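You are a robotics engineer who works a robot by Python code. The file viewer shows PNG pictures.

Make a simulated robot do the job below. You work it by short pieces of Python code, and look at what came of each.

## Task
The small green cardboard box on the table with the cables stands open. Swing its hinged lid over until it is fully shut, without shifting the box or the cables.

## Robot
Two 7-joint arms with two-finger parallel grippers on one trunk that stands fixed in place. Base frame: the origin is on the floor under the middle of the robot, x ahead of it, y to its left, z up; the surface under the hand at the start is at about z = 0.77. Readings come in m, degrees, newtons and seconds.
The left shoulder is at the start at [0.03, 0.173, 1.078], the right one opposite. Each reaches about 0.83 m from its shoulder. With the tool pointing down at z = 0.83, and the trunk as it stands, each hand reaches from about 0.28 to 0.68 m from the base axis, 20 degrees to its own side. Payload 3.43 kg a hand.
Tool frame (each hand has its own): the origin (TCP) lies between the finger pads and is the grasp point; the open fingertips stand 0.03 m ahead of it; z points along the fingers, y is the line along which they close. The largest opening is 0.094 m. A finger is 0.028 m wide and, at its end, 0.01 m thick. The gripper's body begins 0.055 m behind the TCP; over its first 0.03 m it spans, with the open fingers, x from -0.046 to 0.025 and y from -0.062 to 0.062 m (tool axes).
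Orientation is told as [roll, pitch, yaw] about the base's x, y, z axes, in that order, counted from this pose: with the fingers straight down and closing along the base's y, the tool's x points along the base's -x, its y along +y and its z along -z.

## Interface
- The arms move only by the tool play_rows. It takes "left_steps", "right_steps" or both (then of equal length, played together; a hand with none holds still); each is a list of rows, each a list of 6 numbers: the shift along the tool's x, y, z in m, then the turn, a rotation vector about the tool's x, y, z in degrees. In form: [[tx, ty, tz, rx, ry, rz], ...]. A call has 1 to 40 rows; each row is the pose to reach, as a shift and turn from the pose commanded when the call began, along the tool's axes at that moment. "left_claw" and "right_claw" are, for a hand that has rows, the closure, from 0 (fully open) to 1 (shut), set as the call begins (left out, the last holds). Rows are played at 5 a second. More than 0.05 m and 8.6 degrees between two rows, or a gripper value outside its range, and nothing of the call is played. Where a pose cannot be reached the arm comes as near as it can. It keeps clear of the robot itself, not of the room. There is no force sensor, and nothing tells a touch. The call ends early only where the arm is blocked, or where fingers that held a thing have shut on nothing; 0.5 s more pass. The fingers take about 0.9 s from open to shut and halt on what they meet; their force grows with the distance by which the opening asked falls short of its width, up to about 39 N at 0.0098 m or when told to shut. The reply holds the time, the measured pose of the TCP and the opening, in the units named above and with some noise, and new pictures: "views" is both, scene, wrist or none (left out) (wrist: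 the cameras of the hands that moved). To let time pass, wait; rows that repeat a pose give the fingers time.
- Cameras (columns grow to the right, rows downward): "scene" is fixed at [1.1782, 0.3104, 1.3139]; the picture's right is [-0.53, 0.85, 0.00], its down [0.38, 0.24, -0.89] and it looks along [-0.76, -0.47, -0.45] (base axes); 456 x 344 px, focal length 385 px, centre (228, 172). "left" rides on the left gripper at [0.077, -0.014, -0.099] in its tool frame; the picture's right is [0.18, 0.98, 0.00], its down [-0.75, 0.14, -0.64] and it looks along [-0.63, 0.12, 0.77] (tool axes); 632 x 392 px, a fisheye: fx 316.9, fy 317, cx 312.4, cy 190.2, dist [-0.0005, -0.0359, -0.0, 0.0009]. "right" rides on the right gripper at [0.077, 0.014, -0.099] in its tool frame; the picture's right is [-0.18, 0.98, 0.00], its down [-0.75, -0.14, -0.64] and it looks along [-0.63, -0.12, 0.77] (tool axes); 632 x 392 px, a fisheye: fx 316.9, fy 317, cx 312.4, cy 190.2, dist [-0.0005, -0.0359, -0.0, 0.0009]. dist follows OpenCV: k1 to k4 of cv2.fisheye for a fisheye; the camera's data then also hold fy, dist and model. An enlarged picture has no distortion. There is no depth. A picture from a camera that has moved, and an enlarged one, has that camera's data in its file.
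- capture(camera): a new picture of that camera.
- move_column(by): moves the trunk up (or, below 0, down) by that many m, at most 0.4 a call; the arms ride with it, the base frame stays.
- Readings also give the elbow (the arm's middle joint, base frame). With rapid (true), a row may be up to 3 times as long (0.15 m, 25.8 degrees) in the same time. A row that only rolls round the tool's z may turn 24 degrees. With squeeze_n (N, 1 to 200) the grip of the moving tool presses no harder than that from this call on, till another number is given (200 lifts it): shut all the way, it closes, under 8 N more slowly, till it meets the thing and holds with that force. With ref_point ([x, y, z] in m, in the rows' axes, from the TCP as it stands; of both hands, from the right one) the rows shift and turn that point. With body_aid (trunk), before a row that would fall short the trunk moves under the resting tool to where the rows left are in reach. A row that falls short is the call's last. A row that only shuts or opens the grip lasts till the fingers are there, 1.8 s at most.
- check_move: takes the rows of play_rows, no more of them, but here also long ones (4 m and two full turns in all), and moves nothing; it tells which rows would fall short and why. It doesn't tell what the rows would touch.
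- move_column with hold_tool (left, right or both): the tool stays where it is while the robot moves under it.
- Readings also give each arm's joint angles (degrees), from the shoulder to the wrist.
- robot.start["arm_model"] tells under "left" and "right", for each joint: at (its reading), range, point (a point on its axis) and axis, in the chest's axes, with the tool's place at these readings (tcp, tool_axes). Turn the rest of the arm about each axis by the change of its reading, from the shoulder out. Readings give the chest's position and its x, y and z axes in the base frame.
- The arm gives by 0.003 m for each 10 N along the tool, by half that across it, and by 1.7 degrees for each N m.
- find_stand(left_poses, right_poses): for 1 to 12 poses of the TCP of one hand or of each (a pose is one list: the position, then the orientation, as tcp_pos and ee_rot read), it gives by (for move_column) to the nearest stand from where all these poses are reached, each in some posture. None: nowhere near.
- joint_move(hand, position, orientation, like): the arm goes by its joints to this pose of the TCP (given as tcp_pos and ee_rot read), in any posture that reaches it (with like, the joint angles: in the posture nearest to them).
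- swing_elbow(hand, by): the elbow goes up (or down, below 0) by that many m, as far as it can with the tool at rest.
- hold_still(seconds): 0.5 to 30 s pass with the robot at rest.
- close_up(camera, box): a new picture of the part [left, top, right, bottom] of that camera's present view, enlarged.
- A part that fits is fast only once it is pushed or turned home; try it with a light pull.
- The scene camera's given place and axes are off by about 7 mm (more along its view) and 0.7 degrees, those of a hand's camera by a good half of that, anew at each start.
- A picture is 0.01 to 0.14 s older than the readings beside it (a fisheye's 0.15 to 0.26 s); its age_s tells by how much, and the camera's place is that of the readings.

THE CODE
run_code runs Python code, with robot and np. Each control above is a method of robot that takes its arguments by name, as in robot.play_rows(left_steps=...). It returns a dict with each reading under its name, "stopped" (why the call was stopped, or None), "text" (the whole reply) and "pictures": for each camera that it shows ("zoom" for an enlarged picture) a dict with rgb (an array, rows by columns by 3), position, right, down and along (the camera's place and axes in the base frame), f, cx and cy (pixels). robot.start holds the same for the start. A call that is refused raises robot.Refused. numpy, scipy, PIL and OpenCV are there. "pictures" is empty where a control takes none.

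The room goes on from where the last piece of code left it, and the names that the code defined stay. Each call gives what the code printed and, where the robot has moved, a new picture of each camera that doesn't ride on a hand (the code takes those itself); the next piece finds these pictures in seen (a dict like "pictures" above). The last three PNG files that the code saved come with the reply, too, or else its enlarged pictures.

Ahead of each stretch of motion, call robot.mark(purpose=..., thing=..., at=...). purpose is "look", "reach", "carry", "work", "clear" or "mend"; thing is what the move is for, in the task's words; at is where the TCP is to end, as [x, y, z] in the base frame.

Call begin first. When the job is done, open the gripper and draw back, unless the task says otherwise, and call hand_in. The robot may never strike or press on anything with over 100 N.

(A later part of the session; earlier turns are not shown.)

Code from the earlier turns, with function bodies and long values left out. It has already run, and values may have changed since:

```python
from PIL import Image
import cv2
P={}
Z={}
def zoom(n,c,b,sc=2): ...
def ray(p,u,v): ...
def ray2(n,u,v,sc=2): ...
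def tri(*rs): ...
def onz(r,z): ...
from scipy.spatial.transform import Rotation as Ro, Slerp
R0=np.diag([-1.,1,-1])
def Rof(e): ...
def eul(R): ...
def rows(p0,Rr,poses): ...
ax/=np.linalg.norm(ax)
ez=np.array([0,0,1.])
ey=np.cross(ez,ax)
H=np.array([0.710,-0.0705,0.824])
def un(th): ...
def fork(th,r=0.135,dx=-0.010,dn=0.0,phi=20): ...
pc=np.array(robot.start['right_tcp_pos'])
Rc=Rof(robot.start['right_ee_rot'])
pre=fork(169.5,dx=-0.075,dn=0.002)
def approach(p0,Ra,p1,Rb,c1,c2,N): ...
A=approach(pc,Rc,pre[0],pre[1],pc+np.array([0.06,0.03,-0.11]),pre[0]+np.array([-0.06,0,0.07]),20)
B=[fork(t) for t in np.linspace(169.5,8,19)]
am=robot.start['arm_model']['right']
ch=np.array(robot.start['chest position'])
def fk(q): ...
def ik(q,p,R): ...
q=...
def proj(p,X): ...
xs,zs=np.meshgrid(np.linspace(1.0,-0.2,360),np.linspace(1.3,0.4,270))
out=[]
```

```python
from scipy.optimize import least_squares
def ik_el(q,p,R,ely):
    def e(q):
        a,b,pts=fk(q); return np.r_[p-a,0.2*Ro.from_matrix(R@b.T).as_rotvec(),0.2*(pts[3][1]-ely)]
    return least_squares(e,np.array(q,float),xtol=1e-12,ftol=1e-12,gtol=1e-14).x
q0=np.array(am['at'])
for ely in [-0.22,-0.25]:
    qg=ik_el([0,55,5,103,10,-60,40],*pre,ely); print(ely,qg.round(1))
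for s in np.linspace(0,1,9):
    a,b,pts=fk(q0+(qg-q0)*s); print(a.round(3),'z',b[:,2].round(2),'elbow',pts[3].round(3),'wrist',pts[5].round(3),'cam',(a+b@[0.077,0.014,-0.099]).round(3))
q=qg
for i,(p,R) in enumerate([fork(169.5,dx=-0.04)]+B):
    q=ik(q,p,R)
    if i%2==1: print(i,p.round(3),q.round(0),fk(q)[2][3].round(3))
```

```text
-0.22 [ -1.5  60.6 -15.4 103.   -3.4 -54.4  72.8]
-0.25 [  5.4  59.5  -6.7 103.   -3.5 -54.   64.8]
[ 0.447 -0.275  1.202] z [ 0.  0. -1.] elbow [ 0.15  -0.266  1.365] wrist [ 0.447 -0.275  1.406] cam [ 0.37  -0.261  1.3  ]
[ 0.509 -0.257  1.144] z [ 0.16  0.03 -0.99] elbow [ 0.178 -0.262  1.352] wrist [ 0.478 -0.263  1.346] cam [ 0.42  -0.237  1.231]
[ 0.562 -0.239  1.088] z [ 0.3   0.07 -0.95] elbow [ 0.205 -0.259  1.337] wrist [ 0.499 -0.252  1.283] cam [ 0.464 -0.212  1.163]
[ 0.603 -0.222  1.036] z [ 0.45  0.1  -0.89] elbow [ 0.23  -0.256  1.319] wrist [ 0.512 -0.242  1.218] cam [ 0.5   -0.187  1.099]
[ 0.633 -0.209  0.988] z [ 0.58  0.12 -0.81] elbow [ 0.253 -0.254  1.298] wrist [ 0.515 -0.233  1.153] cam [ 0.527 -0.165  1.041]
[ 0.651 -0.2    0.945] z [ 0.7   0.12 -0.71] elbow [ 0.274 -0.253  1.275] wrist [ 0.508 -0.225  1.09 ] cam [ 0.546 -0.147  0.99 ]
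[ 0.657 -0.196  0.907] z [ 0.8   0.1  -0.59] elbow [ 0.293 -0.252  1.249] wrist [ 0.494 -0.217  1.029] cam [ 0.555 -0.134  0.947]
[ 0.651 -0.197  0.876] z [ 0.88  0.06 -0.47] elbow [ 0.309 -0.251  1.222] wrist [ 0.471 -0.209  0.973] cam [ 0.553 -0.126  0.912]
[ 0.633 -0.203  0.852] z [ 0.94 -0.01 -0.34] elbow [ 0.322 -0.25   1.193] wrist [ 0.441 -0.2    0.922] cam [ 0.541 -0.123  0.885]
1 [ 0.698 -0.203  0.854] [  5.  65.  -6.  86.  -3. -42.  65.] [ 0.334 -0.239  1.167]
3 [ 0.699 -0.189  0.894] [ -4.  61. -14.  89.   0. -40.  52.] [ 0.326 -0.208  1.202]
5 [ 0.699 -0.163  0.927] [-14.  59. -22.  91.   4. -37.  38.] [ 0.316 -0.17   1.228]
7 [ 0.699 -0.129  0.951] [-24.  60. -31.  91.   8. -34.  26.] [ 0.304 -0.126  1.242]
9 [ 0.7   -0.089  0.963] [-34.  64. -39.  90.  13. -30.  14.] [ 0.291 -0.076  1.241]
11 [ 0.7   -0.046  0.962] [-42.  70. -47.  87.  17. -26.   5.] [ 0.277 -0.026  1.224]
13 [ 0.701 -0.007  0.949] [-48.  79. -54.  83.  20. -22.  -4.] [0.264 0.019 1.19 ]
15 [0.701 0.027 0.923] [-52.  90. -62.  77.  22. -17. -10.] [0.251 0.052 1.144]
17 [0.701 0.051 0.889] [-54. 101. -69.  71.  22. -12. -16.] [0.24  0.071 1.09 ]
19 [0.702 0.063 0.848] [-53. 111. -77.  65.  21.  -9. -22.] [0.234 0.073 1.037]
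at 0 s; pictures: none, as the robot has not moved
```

```python
p1=np.array([0.605,-0.203,0.888]); R1=fork(169.5,phi=24)[1]
qg=ik_el(qg,p1,R1,-0.255); print(qg.round(1))
for s in np.linspace(0.5,1,5):
    a,b,pts=fk(q0+(qg-q0)*s); print(a.round(3),pts[3].round(3))
robot.mark(purpose='reach',thing='lid of the green box',at=list(map(float,fork(169.5)[0])))
r=robot.joint_move(hand='right',position=list(map(float,p1)),orientation=list(map(float,eul(R1))),like=list(map(float,qg)))
print(r['text']); pc,Rc=p1,R1
def snap(n,c,sc=2):
    p=robot.capture(camera=c)['pictures'][c]; Z[n]=p
    Image.fromarray(p['rgb']).resize((p['rgb'].shape[1]*sc,p['rgb'].shape[0]*sc),Image.LANCZOS).save(n+'.png'); return p
snap('ra','right');
```

```text
[  3.4  50.1  -6.8 112.3  -0.7 -49.9  62.6]
[ 0.608 -0.203  1.003] [ 0.233 -0.257  1.315]
[ 0.623 -0.195  0.966] [ 0.251 -0.256  1.299]
[ 0.627 -0.192  0.933] [ 0.268 -0.256  1.281]
[ 0.621 -0.195  0.907] [ 0.284 -0.255  1.261]
[ 0.605 -0.203  0.888] [ 0.297 -0.255  1.24 ]
time: 3.7
left_tcp_pos: [0.4002, 0.1548, 1.118]
left_ee_rot: [-0.1, -0.1, 0.0]
left_finger_gap: 0.094
left_joint angles: [-14.3, 11.1, 1.1, 102.4, -20.4, 73.1, 22.5]
left_elbow: [0.1235, 0.2532, 1.3774]
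right_tcp_pos: [0.6041, -0.2038, 0.8874]
right_ee_rot: [65.6, -10.4, -86.0]
right_finger_gap: 0.094
right_joint angles: [4.7, 49.8, -5.3, 112.8, -0.5, -50.2, 61.3]
right_elbow: [0.2958, -0.2604, 1.2408]
trunk travel left (down, up): [-0.195, 0.215]
chest position: [-0.0019, -0.0009, 1.0785]
chest axes: [[1.0, 0.0, 0.0], [0.0, 1.0, -0.0001], [0.0, 0.0001, 1.0]]
at 4 s; pictures: scene, ra.png
```

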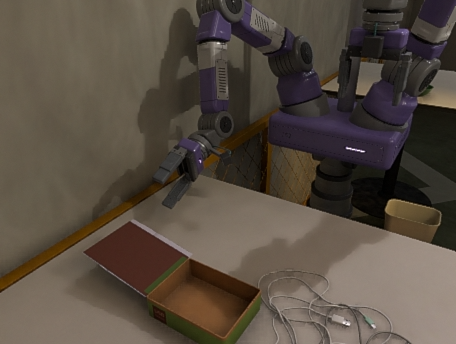

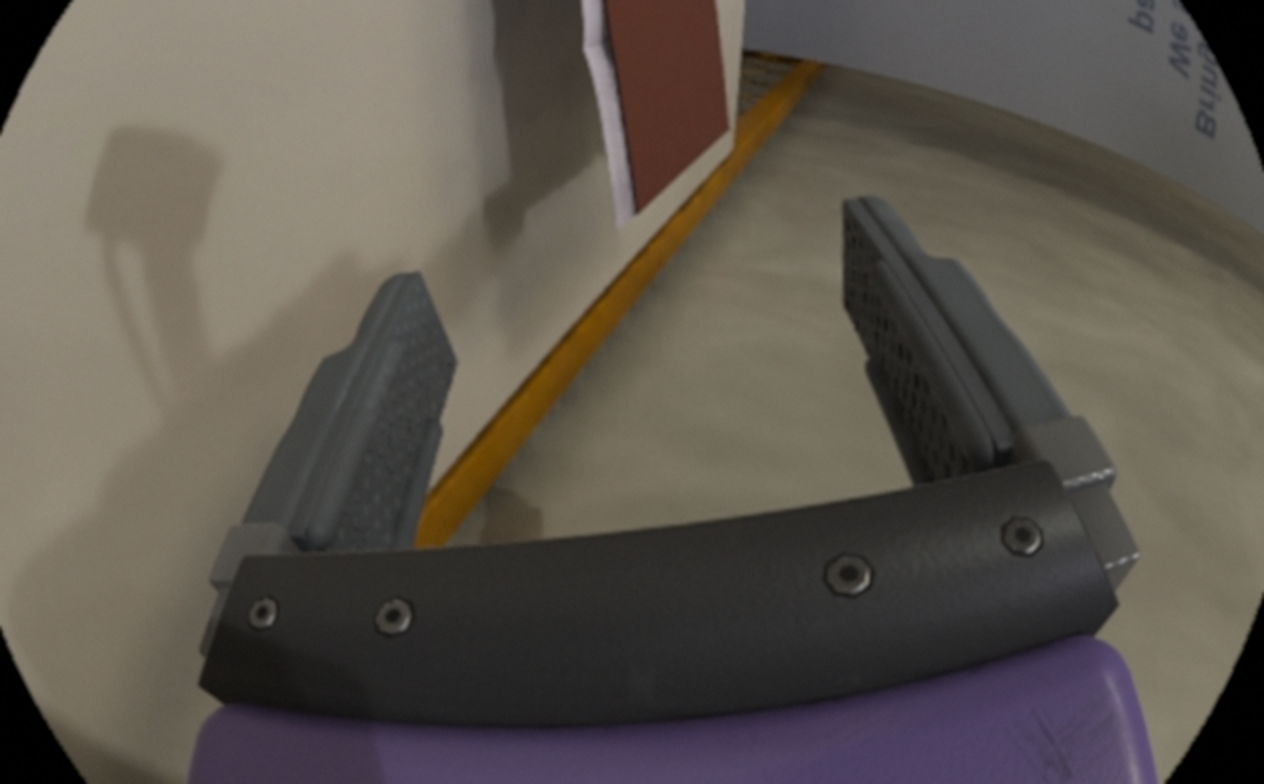

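```python
print('white near corner',tri(ray2('s1',412,96),ray2('r1',130,584),ray2('l1',152,454),ray2('ra',619,229)))
print('white mid',tri(ray2('s1',563,183),ray2('r1',315,535),ray2('l1',387,458),ray2('ra',584,50)))
print('lid corner',tri(ray2('s1',391,106),ray2('r1',139,616),ray2('l1',167,488),ray2('ra',636,214)))
print('lid far corner',tri(ray2('s1',84,311),ray2('r1',162,870),ray2('ra',730,129)))
zoom('r3','right',[250,0,390,140]);
zoom('s7','scene',[80,110,290,300]);
```

```text
white near corner (array([ 0.6971, -0.2284,  0.848 ]), [0.0017, 0.0011, 0.0021, 0.0042])
white mid (array([ 0.696 , -0.1649,  0.8366]), [0.0015, 0.0018, 0.0017, 0.0043])
lid corner (array([ 0.7084, -0.2266,  0.8506]), [0.0021, 0.0015, 0.002, 0.0047])
lid far corner (array([ 0.8313, -0.2269,  0.8501]), [0.0019, 0.0014, 0.0028])
r3 (632, 632, 3) {'position': array([ 0.5153, -0.1239,  0.9273]), 'right': array([0.4067, 0.0097, 0.9135]), 'down': array([-0.5923, -0.7584,  0.2718]), 'along': array([ 0.6955, -0.6516, -0.3027]), 'f': 1153.8, 'cx': 282.1, 'cy': 815.8, 'age_s': 0.19}
s7 (344, 456, 3) {'position': array([1.1782, 0.3104, 1.3139]), 'right': array([-0.5276,  0.8495,  0.    ]), 'down': array([ 0.3828,  0.2378, -0.8927]), 'along': array([-0.7583, -0.471 , -0.4507]), 'f': 696.4, 'cx': 305.9, 'cy': 112.3, 'age_s': 0.122}
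at 4 s; pictures: r3.png, s7.png
```

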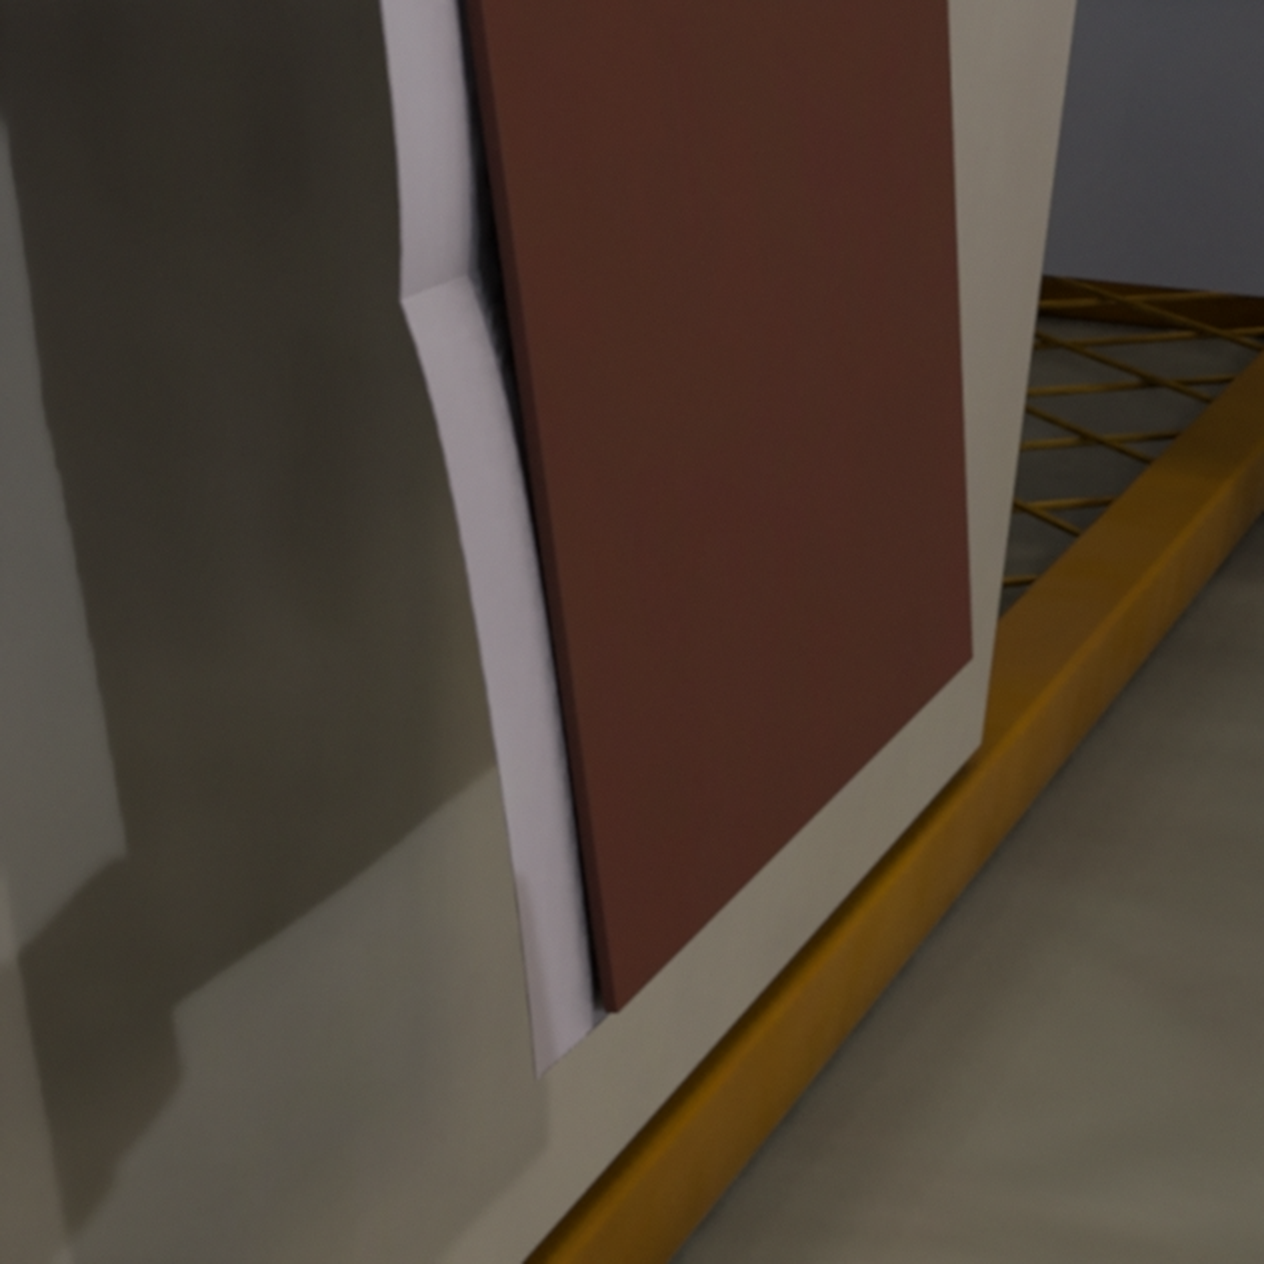

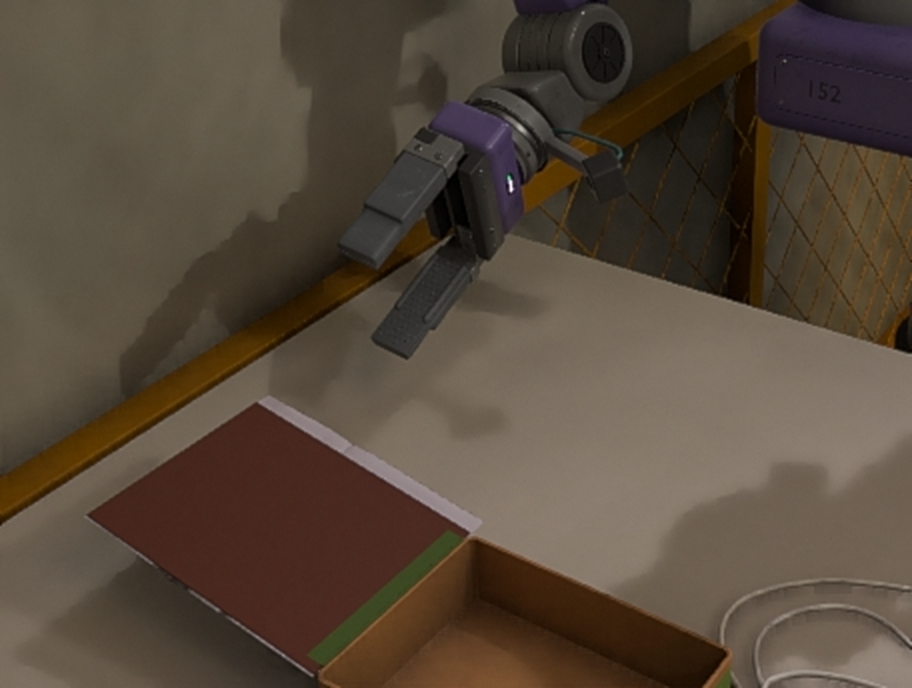

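```python
camof={'s':0,'l':1,'r':2}
obs={'wc':[('s1',412,96),('r1',130,584),('l1',152,454),('r3',537,1078)],
 'wm':[('s1',563,183),('r1',315,535),('l1',387,458),('r3',401,300)],
 'lc':[('s1',391,106),('r1',139,616),('l1',167,488),('r3',619,1011)],
 'lf':[('s1',84,311),('r1',162,870),('r3',973,657)],
 'bn':[('s2',818,333),('r1',1100,428),('l1',1178,568)],
 'bb':[('s2',816,462),('r1',1024,367),('l1',1194,494)]}
def adj(p,c):
    M=np.c_[p['right'],p['down'],p['along']]; M2=M@Ro.from_rotvec(c[3:]).as_matrix()
    o=dict(p); o['position']=p['position']+M@c[:3]; o['right'],o['down'],o['along']=M2.T; return o
pm=np.array(r['right_tcp_pos']);Rm=Rof(r['right_ee_rot'])
known=[(pm+Rm@[0,-0.047,0.03],'s7',390,343),(pm+Rm@[0,0.047,0.03],'s7',358,259)]
X0=np.concatenate([tri(*[ray2(*o) for o in v])[0] for v in obs.values()])
def res(x):
    C=x[:18].reshape(3,6);X=x[18:].reshape(-1,3);e=[]
    for Xi,v in zip(X,obs.values()):
        for n,u,w in v:
            a,b=proj(adj(Z[n],C[camof[n[0]]]),Xi); e+=[(a-(u/2-.25))/1.5,(b-(w/2-.25))/1.5]
    for Xi,n,u,w in known:
        a,b=proj(adj(Z[n],C[0]),Xi); e+=[(a-(u/2-.25))/1.5,(b-(w/2-.25))/1.5]
    sg=np.array([[.005,.005,.008,.008,.008,.008],[.003,.003,.003,.005,.005,.005],[.003,.003,.003,.005,.005,.005]])
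    return np.r_[e,(C/sg).ravel()]
s=least_squares(res,np.r_[np.zeros(18),X0]); C=s.x[:18].reshape(3,6)
print(C.round(4),s.cost); 
for k,X in zip(obs,s.x[18:].reshape(-1,3)): print(k,X.round(4))
def ray3(n,u,v,sc=2): return ray(adj(Z[n],C[camof[n[0]]]),(u+.5)/sc-.5,(v+.5)/sc-.5)
zr=s.x[18:].reshape(-1,3)[4,2]
for n,uv in [('hinge near',(357,127)),('hinge far',(78,378)),('front far',(578,657)),('front near',(822,335))]:
    print(n,onz(ray3('s2',*uv),zr))
print('lid root near',onz(ray3('s1',774,343),zr+.001),'far',onz(ray3('s1',496,596),zr+.001))
```

```text
[[ 0.0018  0.0017 -0.0085 -0.0105 -0.0037  0.0057]
 [ 0.002  -0.0004  0.0017  0.0012  0.0051 -0.0009]
 [-0.0014 -0.0001  0.0046  0.0011 -0.0009  0.0019]] 9.382540707963425
wc [ 0.7031 -0.2309  0.8403]
wm [ 0.7028 -0.1659  0.8286]
lc [ 0.7147 -0.2284  0.8438]
lf [ 0.8381 -0.2301  0.8439]
bn [0.7196 0.0925 0.8141]
bb [0.7217 0.0932 0.7681]
hinge near [ 0.7169 -0.068   0.8141]
hinge far [ 0.8384 -0.0702  0.8141]
front far [0.8428 0.0919 0.8141]
front near [0.72   0.0929 0.8141]
lid root near [ 0.7176 -0.0699  0.8151] far [ 0.8395 -0.071   0.8151]
at 4 s; pictures: none, as the robot has not moved
```

```python
H=np.array([0.7175,-0.070,0.815]); ax=np.array([1,-0.015,0]);ax/=np.linalg.norm(ax); ey=np.cross(ez,ax)
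RR=0.138; DX=-0.007
g=fork(169.7,r=RR,dx=DX,dn=0.002)
A=approach(pc,Rc,g[0],g[1],pc+np.array([0.02,0,-0.025]),g[0]+np.array([-0.06,0,0.004]),10)
for p,R in A: print(p.round(3))
def play(poses,**k):
    global pc,Rc
    r=robot.play_rows(right_steps=rows(pc,Rc,poses),**k); print(r['text'])
    if r['stopped'] is None: pc,Rc=poses[-1]
    else: pc=np.array(r['right_tcp_pos']);Rc=Rof(r['right_ee_rot'])
    print('aim',poses[-1][0].round(4),eul(poses[-1][1]).round(1))
    return r
pc=np.array(r['right_tcp_pos']);Rc=Rof(r['right_ee_rot'])
robot.mark(purpose='reach',thing='lid of the green box',at=list(map(float,g[0])))
r=play(A,right_claw=1-0.036/0.094)
snap('rb','right'); zoom('s8','scene',[70,190,275,344]);
```

```text
[ 0.609 -0.203  0.883]
[ 0.614 -0.203  0.877]
[ 0.622 -0.203  0.871]
[ 0.631 -0.204  0.864]
[ 0.642 -0.205  0.858]
[ 0.655 -0.205  0.853]
[ 0.669 -0.206  0.849]
[ 0.684 -0.206  0.846]
[ 0.697 -0.206  0.844]
[ 0.708 -0.206  0.843]
time: 6.1
left_tcp_pos: [0.4002, 0.1547, 1.1181]
left_ee_rot: [-0.1, -0.1, 0.0]
left_finger_gap: 0.094
left_joint angles: [-14.3, 11.1, 1.1, 102.4, -20.4, 73.1, 22.5]
left_elbow: [0.1235, 0.2532, 1.3774]
right_tcp_pos: [0.7088, -0.2048, 0.8434]
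right_ee_rot: [69.4, -10.2, -86.8]
right_finger_gap: 0.0357
right_joint angles: [7.6, 67.0, -3.3, 82.3, -3.1, -40.6, 62.8]
right_elbow: [0.3361, -0.2461, 1.1524]
right joints allow a turn about the tool's z of: [230.0, -340.0]
trunk travel left (down, up): [-0.195, 0.215]
chest position: [-0.0019, -0.001, 1.0785]
chest axes: [[1.0, 0.0, 0.0], [0.0, 1.0, 0.0], [0.0, 0.0, 1.0]]
aim [ 0.7085 -0.206   0.8432] [ 69.7 -10.3 -87.1]
s8 (344, 456, 3) {'position': array([1.1782, 0.3104, 1.3139]), 'right': array([-0.5276,  0.8495,  0.    ]), 'down': array([ 0.3828,  0.2378, -0.8927]), 'along': array([-0.7583, -0.471 , -0.4507]), 'f': 855.5, 'cx': 351.5, 'cy': -38.6, 'age_s': 0.098}
at 6 s; pictures: scene, rb.png, s8.png
```

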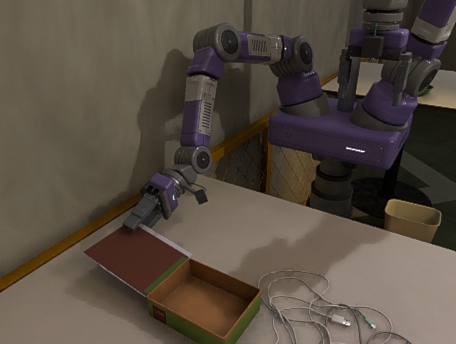

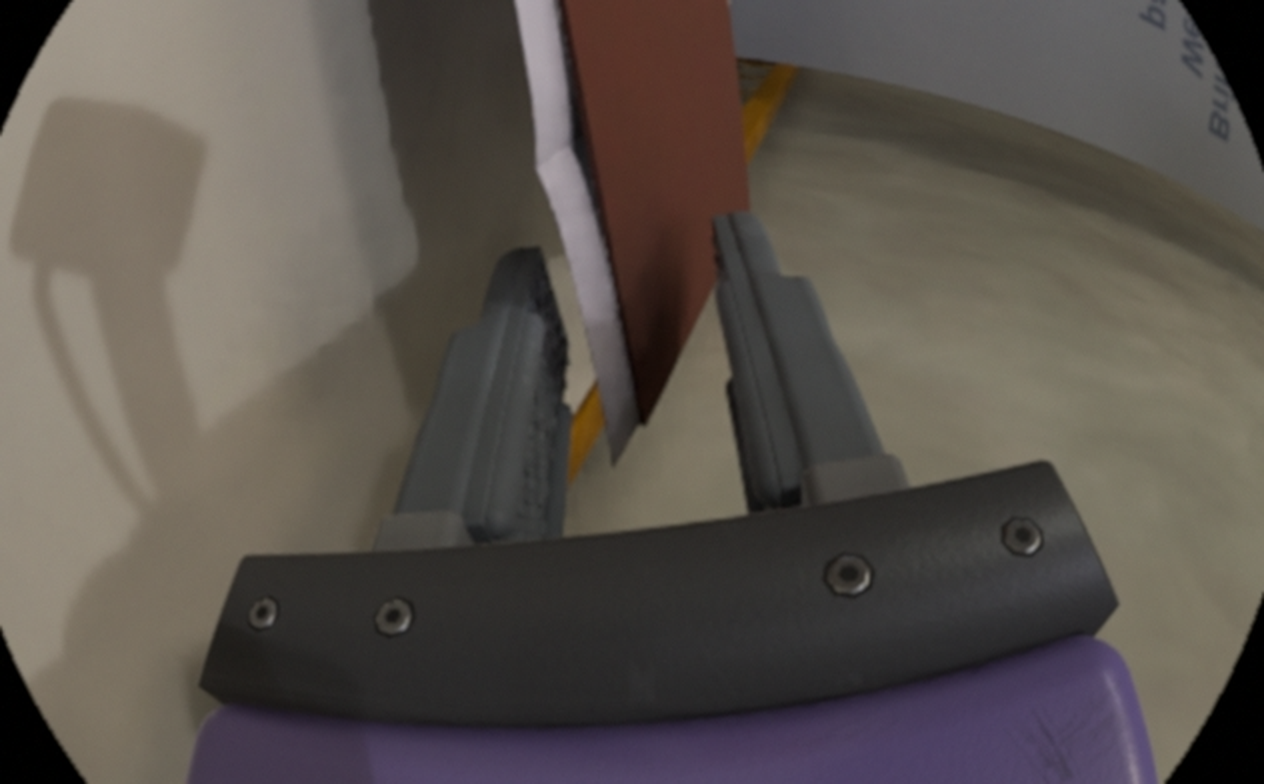

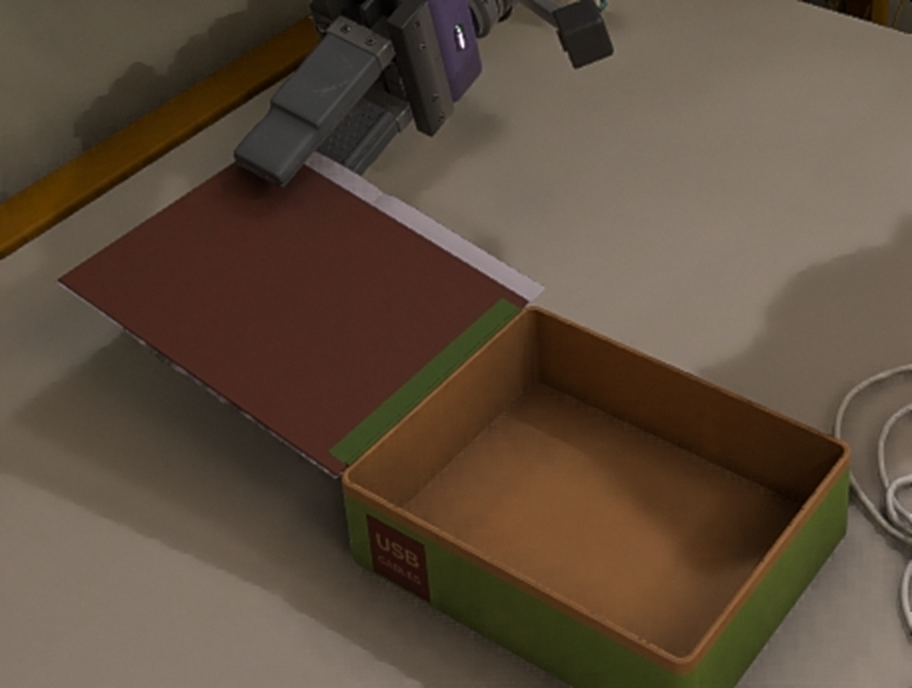

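```python
ths=[167.5,164,160,155,149,142.5,136,129,122,115]
B=[fork(t,r=RR,dx=DX) for t in ths]
robot.mark(purpose='work',thing='lid of the green box',at=list(map(float,fork(14,r=RR,dx=DX)[0])))
r=play(B)
snap('rc','right'); zoom('s9','scene',[70,190,275,344]);
```

```text
time: 8.6
left_tcp_pos: [0.4002, 0.1546, 1.1181]
left_ee_rot: [-0.1, -0.1, 0.0]
left_finger_gap: 0.094
left_joint angles: [-14.3, 11.1, 1.1, 102.4, -20.4, 73.1, 22.5]
left_elbow: [0.1235, 0.2532, 1.3774]
right_tcp_pos: [0.71, -0.1265, 0.9483]
right_ee_rot: [47.5, -59.5, -52.4]
right_finger_gap: 0.0357
right_joint angles: [-22.5, 60.8, -29.3, 88.4, 9.0, -32.8, 23.5]
right_elbow: [0.3107, -0.1263, 1.2331]
right joints allow a turn about the tool's z of: [290.0, -310.0]
trunk travel left (down, up): [-0.195, 0.215]
chest position: [-0.0019, -0.0012, 1.0784]
chest axes: [[1.0, 0.0, 0.0], [0.0, 1.0, 0.0002], [0.0, -0.0002, 1.0]]
aim [ 0.7096 -0.1282  0.9456] [ 47.8 -59.4 -52.9]
s9 (344, 456, 3) {'position': array([1.1782, 0.3104, 1.3139]), 'right': array([-0.5276,  0.8495,  0.    ]), 'down': array([ 0.3828,  0.2378, -0.8927]), 'along': array([-0.7583, -0.471 , -0.4507]), 'f': 855.5, 'cx': 351.5, 'cy': -38.6, 'age_s': 0.099}
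at 9 s; pictures: scene, rc.png, s9.png
```

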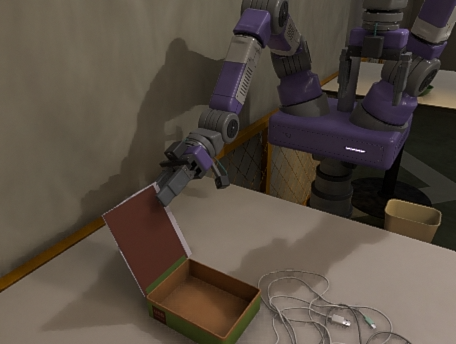

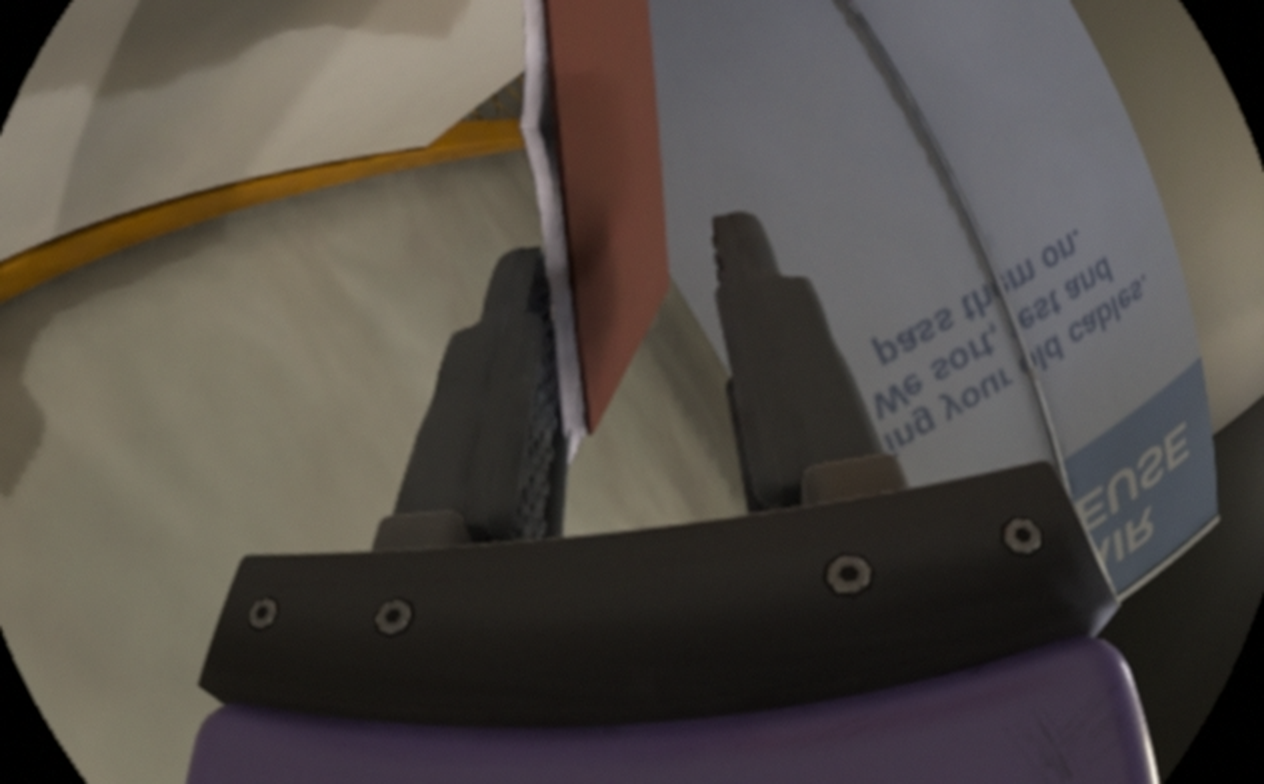

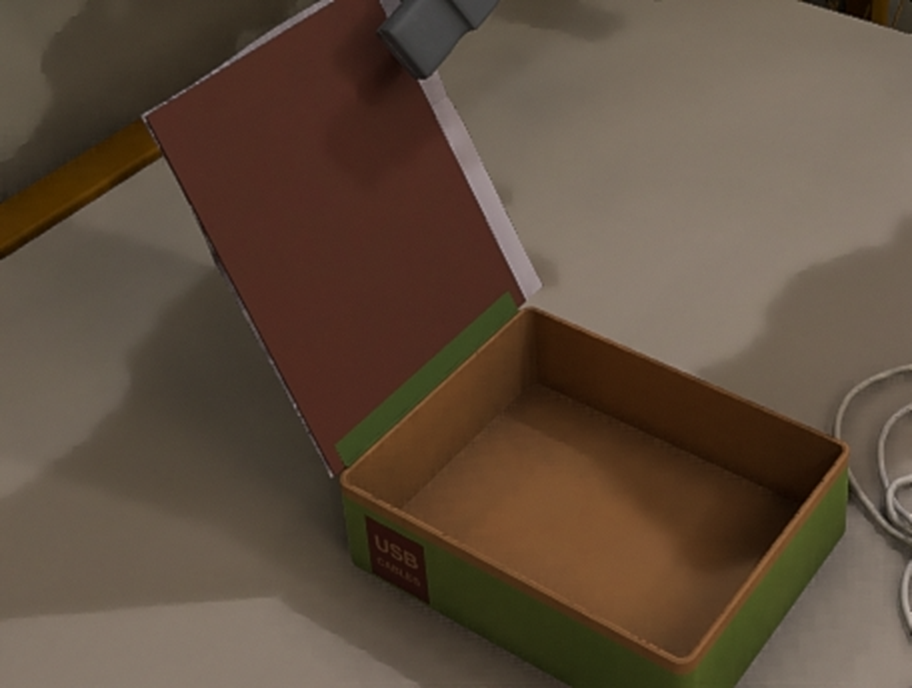

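```python
ths=[111,106,100.5,95,89.5,84,78,72,65,58,51,44,37.5,31.5,26,21.5,18.5,17]
B=[fork(t,r=RR,dx=DX) for t in ths]
ck=robot.check_move(right_steps=rows(pc,Rc,B+[fork(8,r=RR,dx=-0.03),fork(0,r=RR,dx=-0.035)]))['text']; print(ck)
if ck.startswith('every row'):
    r=play(B)
    snap('rd','right'); zoom('s10','scene',[120,200,311,344]);
```

```text
every row is in reach
time: 13.7
left_tcp_pos: [0.4002, 0.1546, 1.1181]
left_ee_rot: [-0.1, -0.1, 0.0]
left_finger_gap: 0.094
left_joint angles: [-14.3, 11.1, 1.1, 102.3, -20.4, 73.2, 22.5]
left_elbow: [0.1235, 0.2532, 1.3774]
right_tcp_pos: [0.7116, 0.0626, 0.8604]
right_ee_rot: [-69.0, -17.1, 82.9]
right_finger_gap: 0.0357
right_joint angles: [-44.3, 94.1, -49.6, 63.3, 53.4, -20.1, -76.3]
right_elbow: [0.2837, 0.034, 1.1026]
right joints allow a turn about the tool's z of: [350.0, -230.0]
trunk travel left (down, up): [-0.195, 0.215]
chest position: [-0.0004, -0.0003, 1.0773]
chest axes: [[1.0, 0.0, -0.0001], [0.0, 1.0, 0.0001], [0.0001, -0.0001, 1.0]]
aim [0.7125 0.0621 0.8608] [-69.1 -16.9  82.8]
s10 (344, 456, 3) {'position': array([1.1782, 0.3104, 1.3139]), 'right': array([-0.5276,  0.8495,  0.    ]), 'down': array([ 0.3828,  0.2378, -0.8927]), 'along': array([-0.7583, -0.471 , -0.4507]), 'f': 918.3, 'cx': 257.8, 'cy': -66.6, 'age_s': 0.106}
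at 14 s; pictures: scene, rd.png, s10.png
```

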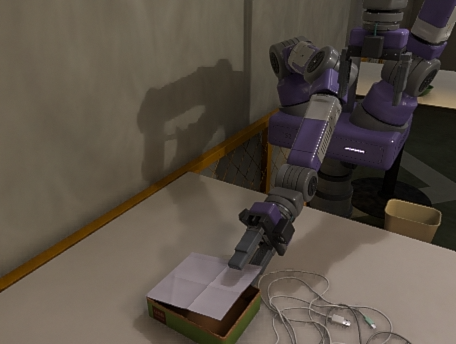

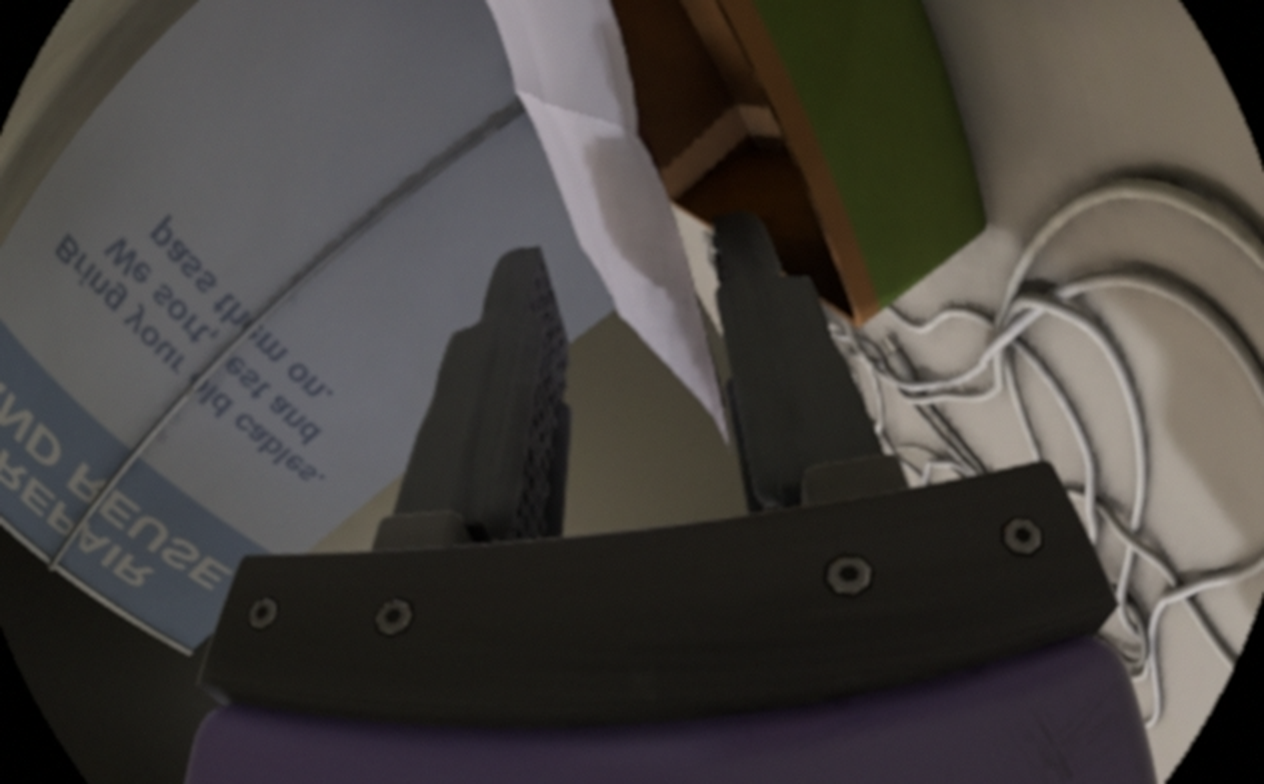

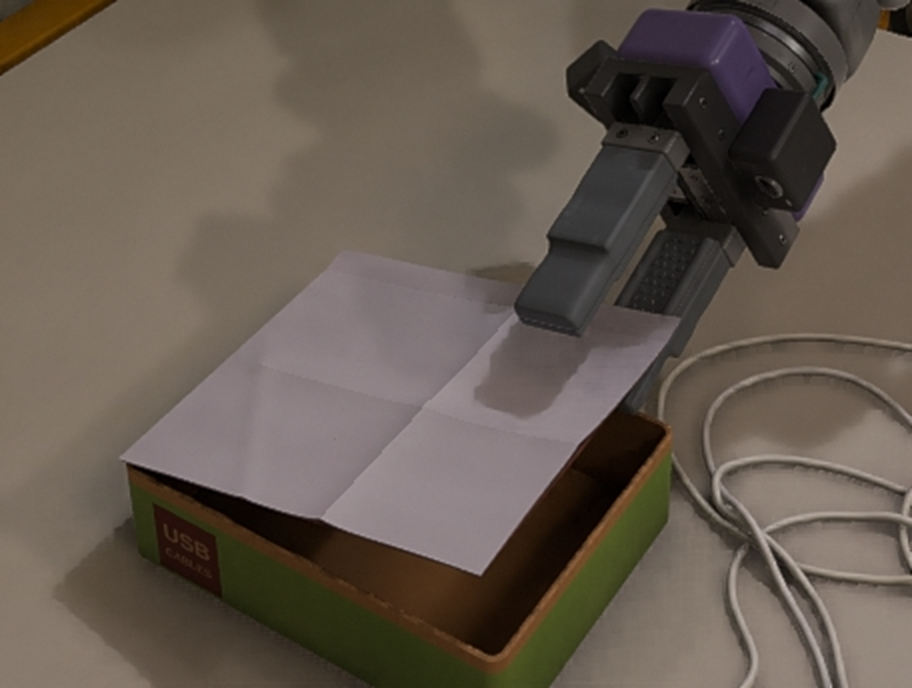

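```python
print('white corner',tri(ray3('rd',727,445),ray3('s10',681,318)))
print('box corner',tri(ray3('rd',858,326),ray3('s10',668,424)))
print('white mid',tri(ray3('rd',637,135),ray3('s10',535,296)))
for uv in [(733,0),(800,165),(858,318)]: print('rim',onz(ray3('rd',*uv),0.814))
for uv in [(922,0),(984,215)]: print('bottom',onz(ray3('rd',*uv),0.768))
pm=np.array(r['right_tcp_pos']);Rm=Rof(r['right_ee_rot'])
for v in [[0.014,0.018,0.03],[-0.014,0.018,0.03],[0.014,0.028,0.028],[0.014,0.034,0.008],[0.025,0.062,-0.055]]:
    X=pm+Rm@v; print(v,X.round(4),np.round(proj(adj(Z['rd'],C[2]),X),1)*2)
zoom('r4','right',[290,50,500,250]);
```

```text
white corner (array([0.7058, 0.0872, 0.8547]), [0.0003, 0.0003])
box corner (array([0.717 , 0.0902, 0.8133]), [0.0013, 0.0013])
white mid (array([0.7087, 0.0248, 0.8395]), [0.0004, 0.0004])
rim [0.7073 0.0123 0.814 ]
rim [0.7122 0.0468 0.814 ]
rim [0.7137 0.087  0.814 ]
bottom [0.7152 0.0303 0.768 ]
bottom [0.7164 0.0873 0.768 ]
[0.014, 0.018, 0.03] [0.7323 0.0547 0.8299] [706.8 215.4]
[-0.014, 0.018, 0.03] [0.7356 0.0813 0.8382] [720.4 320.2]
[0.014, 0.028, 0.028] [0.7272 0.0579 0.8217] [753.8 213. ]
[0.014, 0.034, 0.008] [0.7065 0.06   0.8232] [802.6 253.8]
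[0.025, 0.062, -0.055] [0.637  0.0591 0.8166] [1132.  418.]
r4 (632, 632, 3) {'position': array([ 0.6057, -0.0047,  0.8593]), 'right': array([-0.2916,  0.4868, -0.8234]), 'down': array([-0.4686,  0.6778,  0.5666]), 'along': array([0.8339, 0.551 , 0.0305]), 'f': 772.2, 'cx': 58.5, 'cy': 445.5, 'age_s': 0.207}
at 14 s; pictures: r4.png
```

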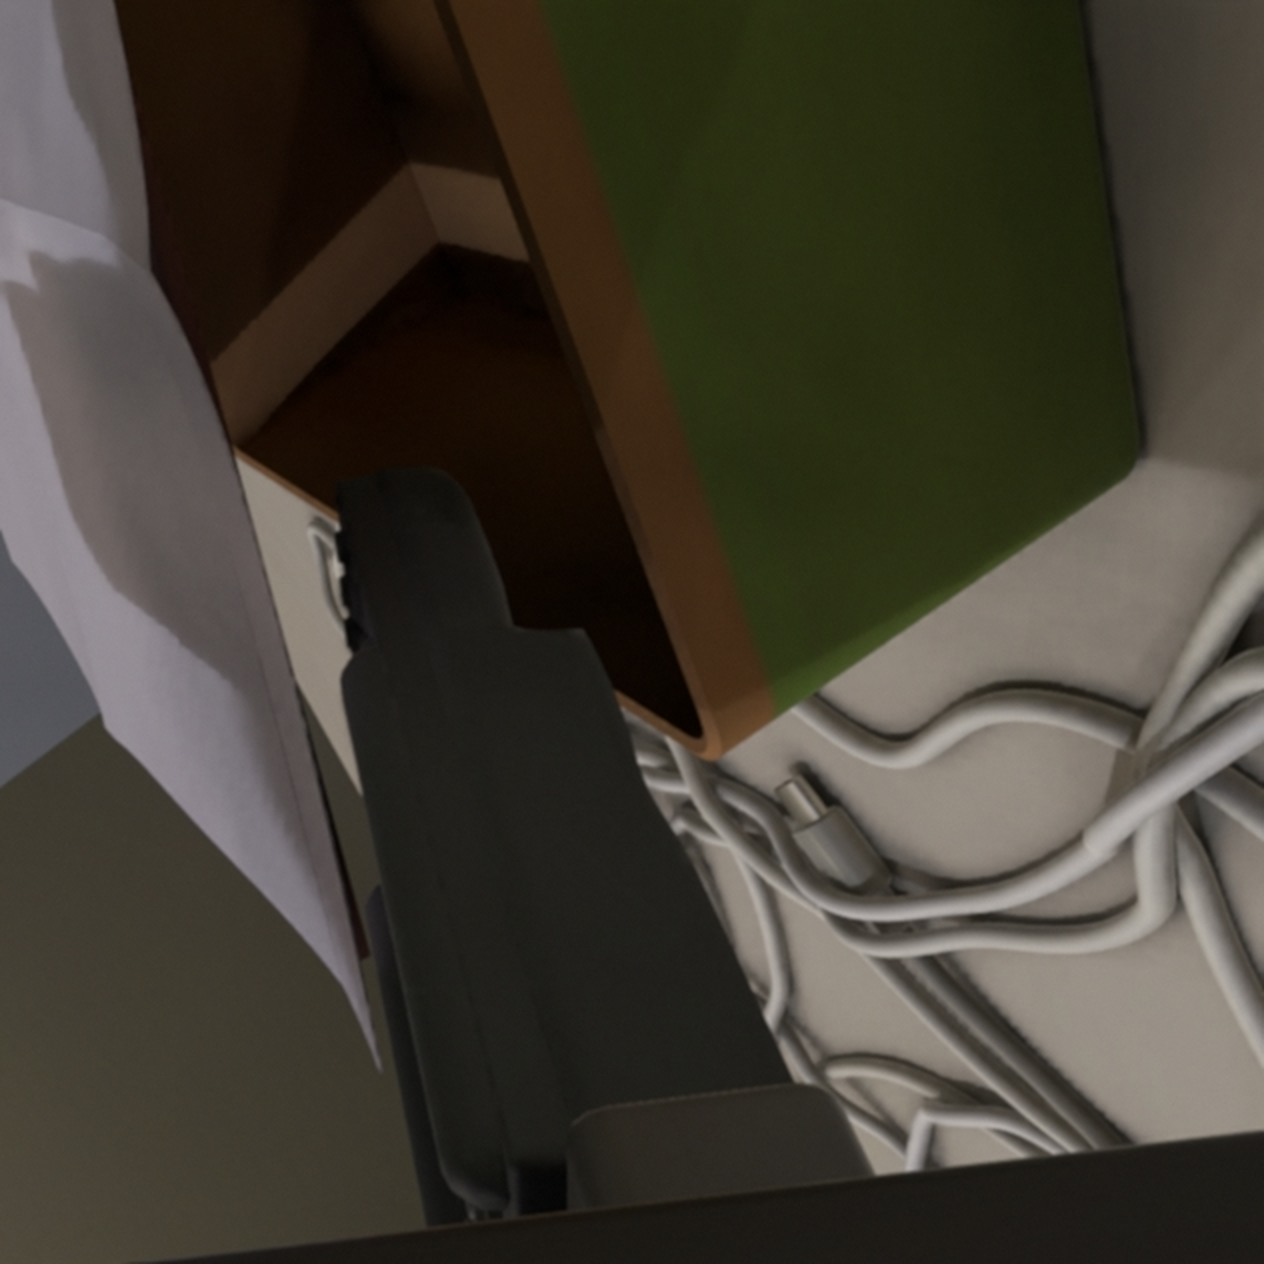

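```python
seq=[(17,-0.011),(17,-0.017),(17,-0.023),(16.7,-0.028),(15.8,-0.0305),(14,-0.031),(11.8,-0.031),(9.8,-0.031),(8.2,-0.031),(7.2,-0.031)]
B=[fork(t,r=RR,dx=d) for t,d in seq]
for p,R in B[3:]: print(p.round(4),(p+R@[-0.014,0.018,0.03]).round(4),(p+R@[0.025,0.062,-0.055]).round(3))
robot.mark(purpose='work',thing='lid of the green box',at=list(map(float,B[-1][0])))
r=play(B)
snap('re','right'); zoom('s11','scene',[120,200,311,344]);
```

```text
[0.6915 0.0626 0.8602] [0.7155 0.081  0.8378] [0.617 0.059 0.816]
[0.689  0.0632 0.8581] [0.7129 0.0815 0.8354] [0.614 0.058 0.814]
[0.6885 0.0644 0.8539] [0.7122 0.0821 0.8306] [0.614 0.057 0.81 ]
[0.6885 0.0655 0.8487] [0.712  0.0828 0.8248] [0.614 0.056 0.806]
[0.6885 0.0664 0.844 ] [0.7118 0.0831 0.8195] [0.614 0.054 0.801]
[0.6886 0.067  0.8402] [0.7116 0.0833 0.8152] [0.614 0.053 0.798]
[0.6886 0.0674 0.8378] [0.7115 0.0833 0.8125] [0.614 0.052 0.796]
time: 16.4
left_tcp_pos: [0.4002, 0.1548, 1.1181]
left_ee_rot: [-0.1, -0.1, 0.0]
left_finger_gap: 0.094
left_joint angles: [-14.3, 11.1, 1.1, 102.3, -20.4, 73.2, 22.5]
left_elbow: [0.1235, 0.2532, 1.3774]
right_tcp_pos: [0.6896, 0.0694, 0.837]
right_ee_rot: [-69.7, -7.0, 86.5]
right_finger_gap: 0.0357
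right_joint angles: [-48.2, 97.2, -51.5, 68.1, 51.8, -22.1, -79.5]
right_elbow: [0.2647, 0.0538, 1.0945]
right joints allow a turn about the tool's z of: [360.0, -190.0]
trunk travel left (down, up): [-0.195, 0.215]
chest position: [-0.0005, -0.0001, 1.0773]
chest axes: [[1.0, 0.0, 0.0], [0.0, 1.0, -0.0001], [0.0, 0.0001, 1.0]]
aim [0.6886 0.0674 0.8378] [-69.8  -7.2  86.5]
s11 (344, 456, 3) {'position': array([1.1782, 0.3104, 1.3139]), 'right': array([-0.5276,  0.8495,  0.    ]), 'down': array([ 0.3828,  0.2378, -0.8927]), 'along': array([-0.7583, -0.471 , -0.4507]), 'f': 918.3, 'cx': 257.8, 'cy': -66.6, 'age_s': 0.109}
at 16 s; pictures: scene, re.png, s11.png
```

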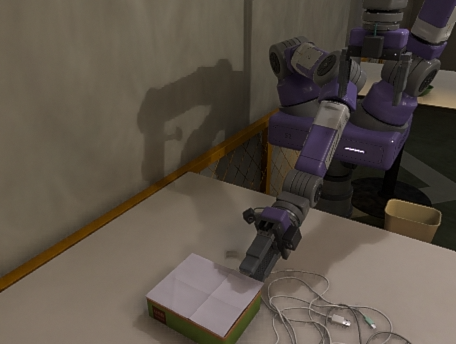

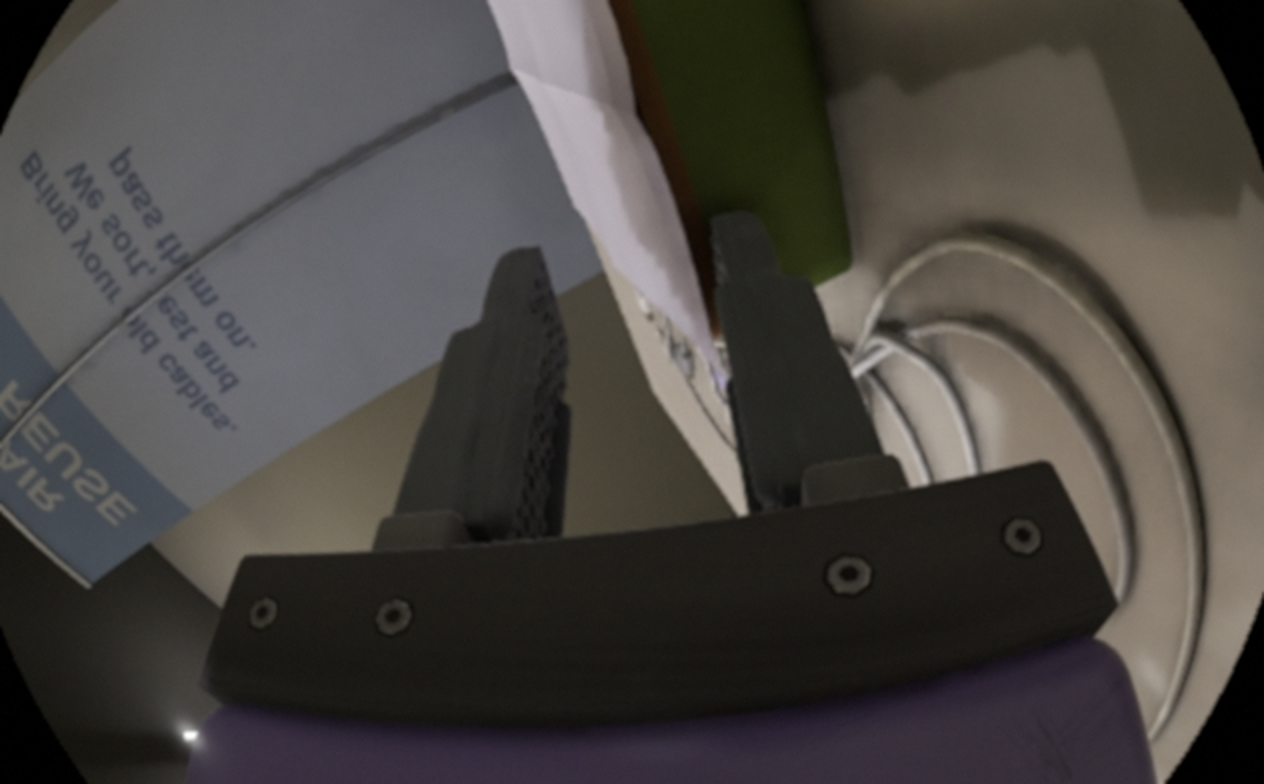

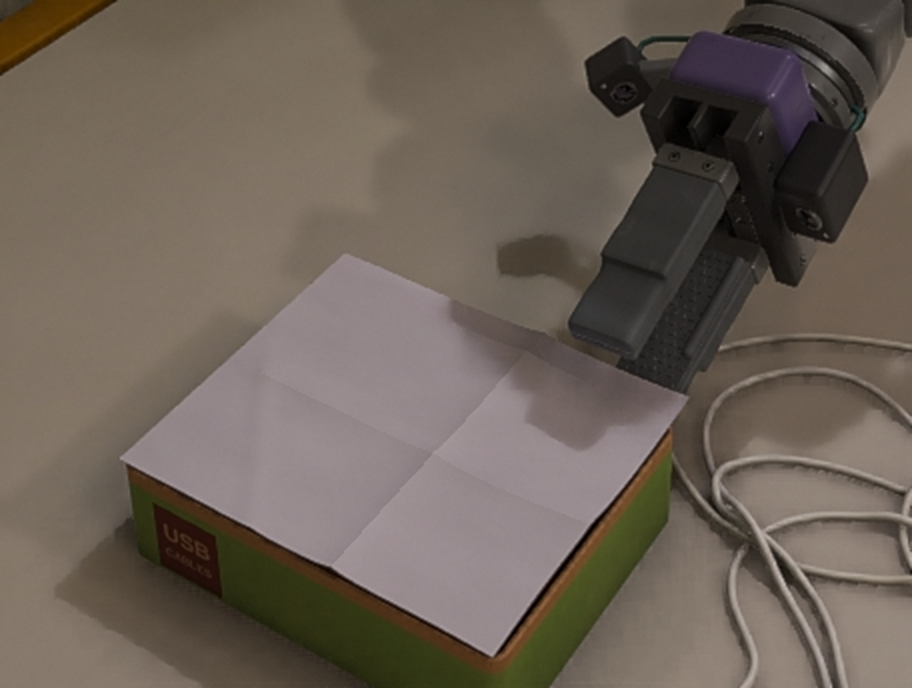

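```python
zoom('r5','right',[280,30,440,200]); zoom('s12','scene',[190,280,275,344]); zoom('s13','scene',[140,280,225,344]);
```

```text
r5 (632, 632, 3) {'position': array([ 0.5863, -0.0053,  0.8492]), 'right': array([-0.3228,  0.3148, -0.8925]), 'down': array([-0.5089,  0.7374,  0.4442]), 'along': array([ 0.798 ,  0.5976, -0.0779]), 'f': 1006.9, 'cx': 133.9, 'cy': 599.0, 'age_s': 0.21}
s12 (344, 456, 3) {'position': array([1.1782, 0.3104, 1.3139]), 'right': array([-0.5276,  0.8495,  0.    ]), 'down': array([ 0.3828,  0.2378, -0.8927]), 'along': array([-0.7583, -0.471 , -0.4507]), 'f': 2063.4, 'cx': 203.9, 'cy': -578.7, 'age_s': 0.109}
s13 (344, 456, 3) {'position': array([1.1782, 0.3104, 1.3139]), 'right': array([-0.5276,  0.8495,  0.    ]), 'down': array([ 0.3828,  0.2378, -0.8927]), 'along': array([-0.7583, -0.471 , -0.4507]), 'f': 2063.4, 'cx': 472.1, 'cy': -578.7, 'age_s': 0.109}
at 16 s; pictures: r5.png, s12.png, s13.png
```

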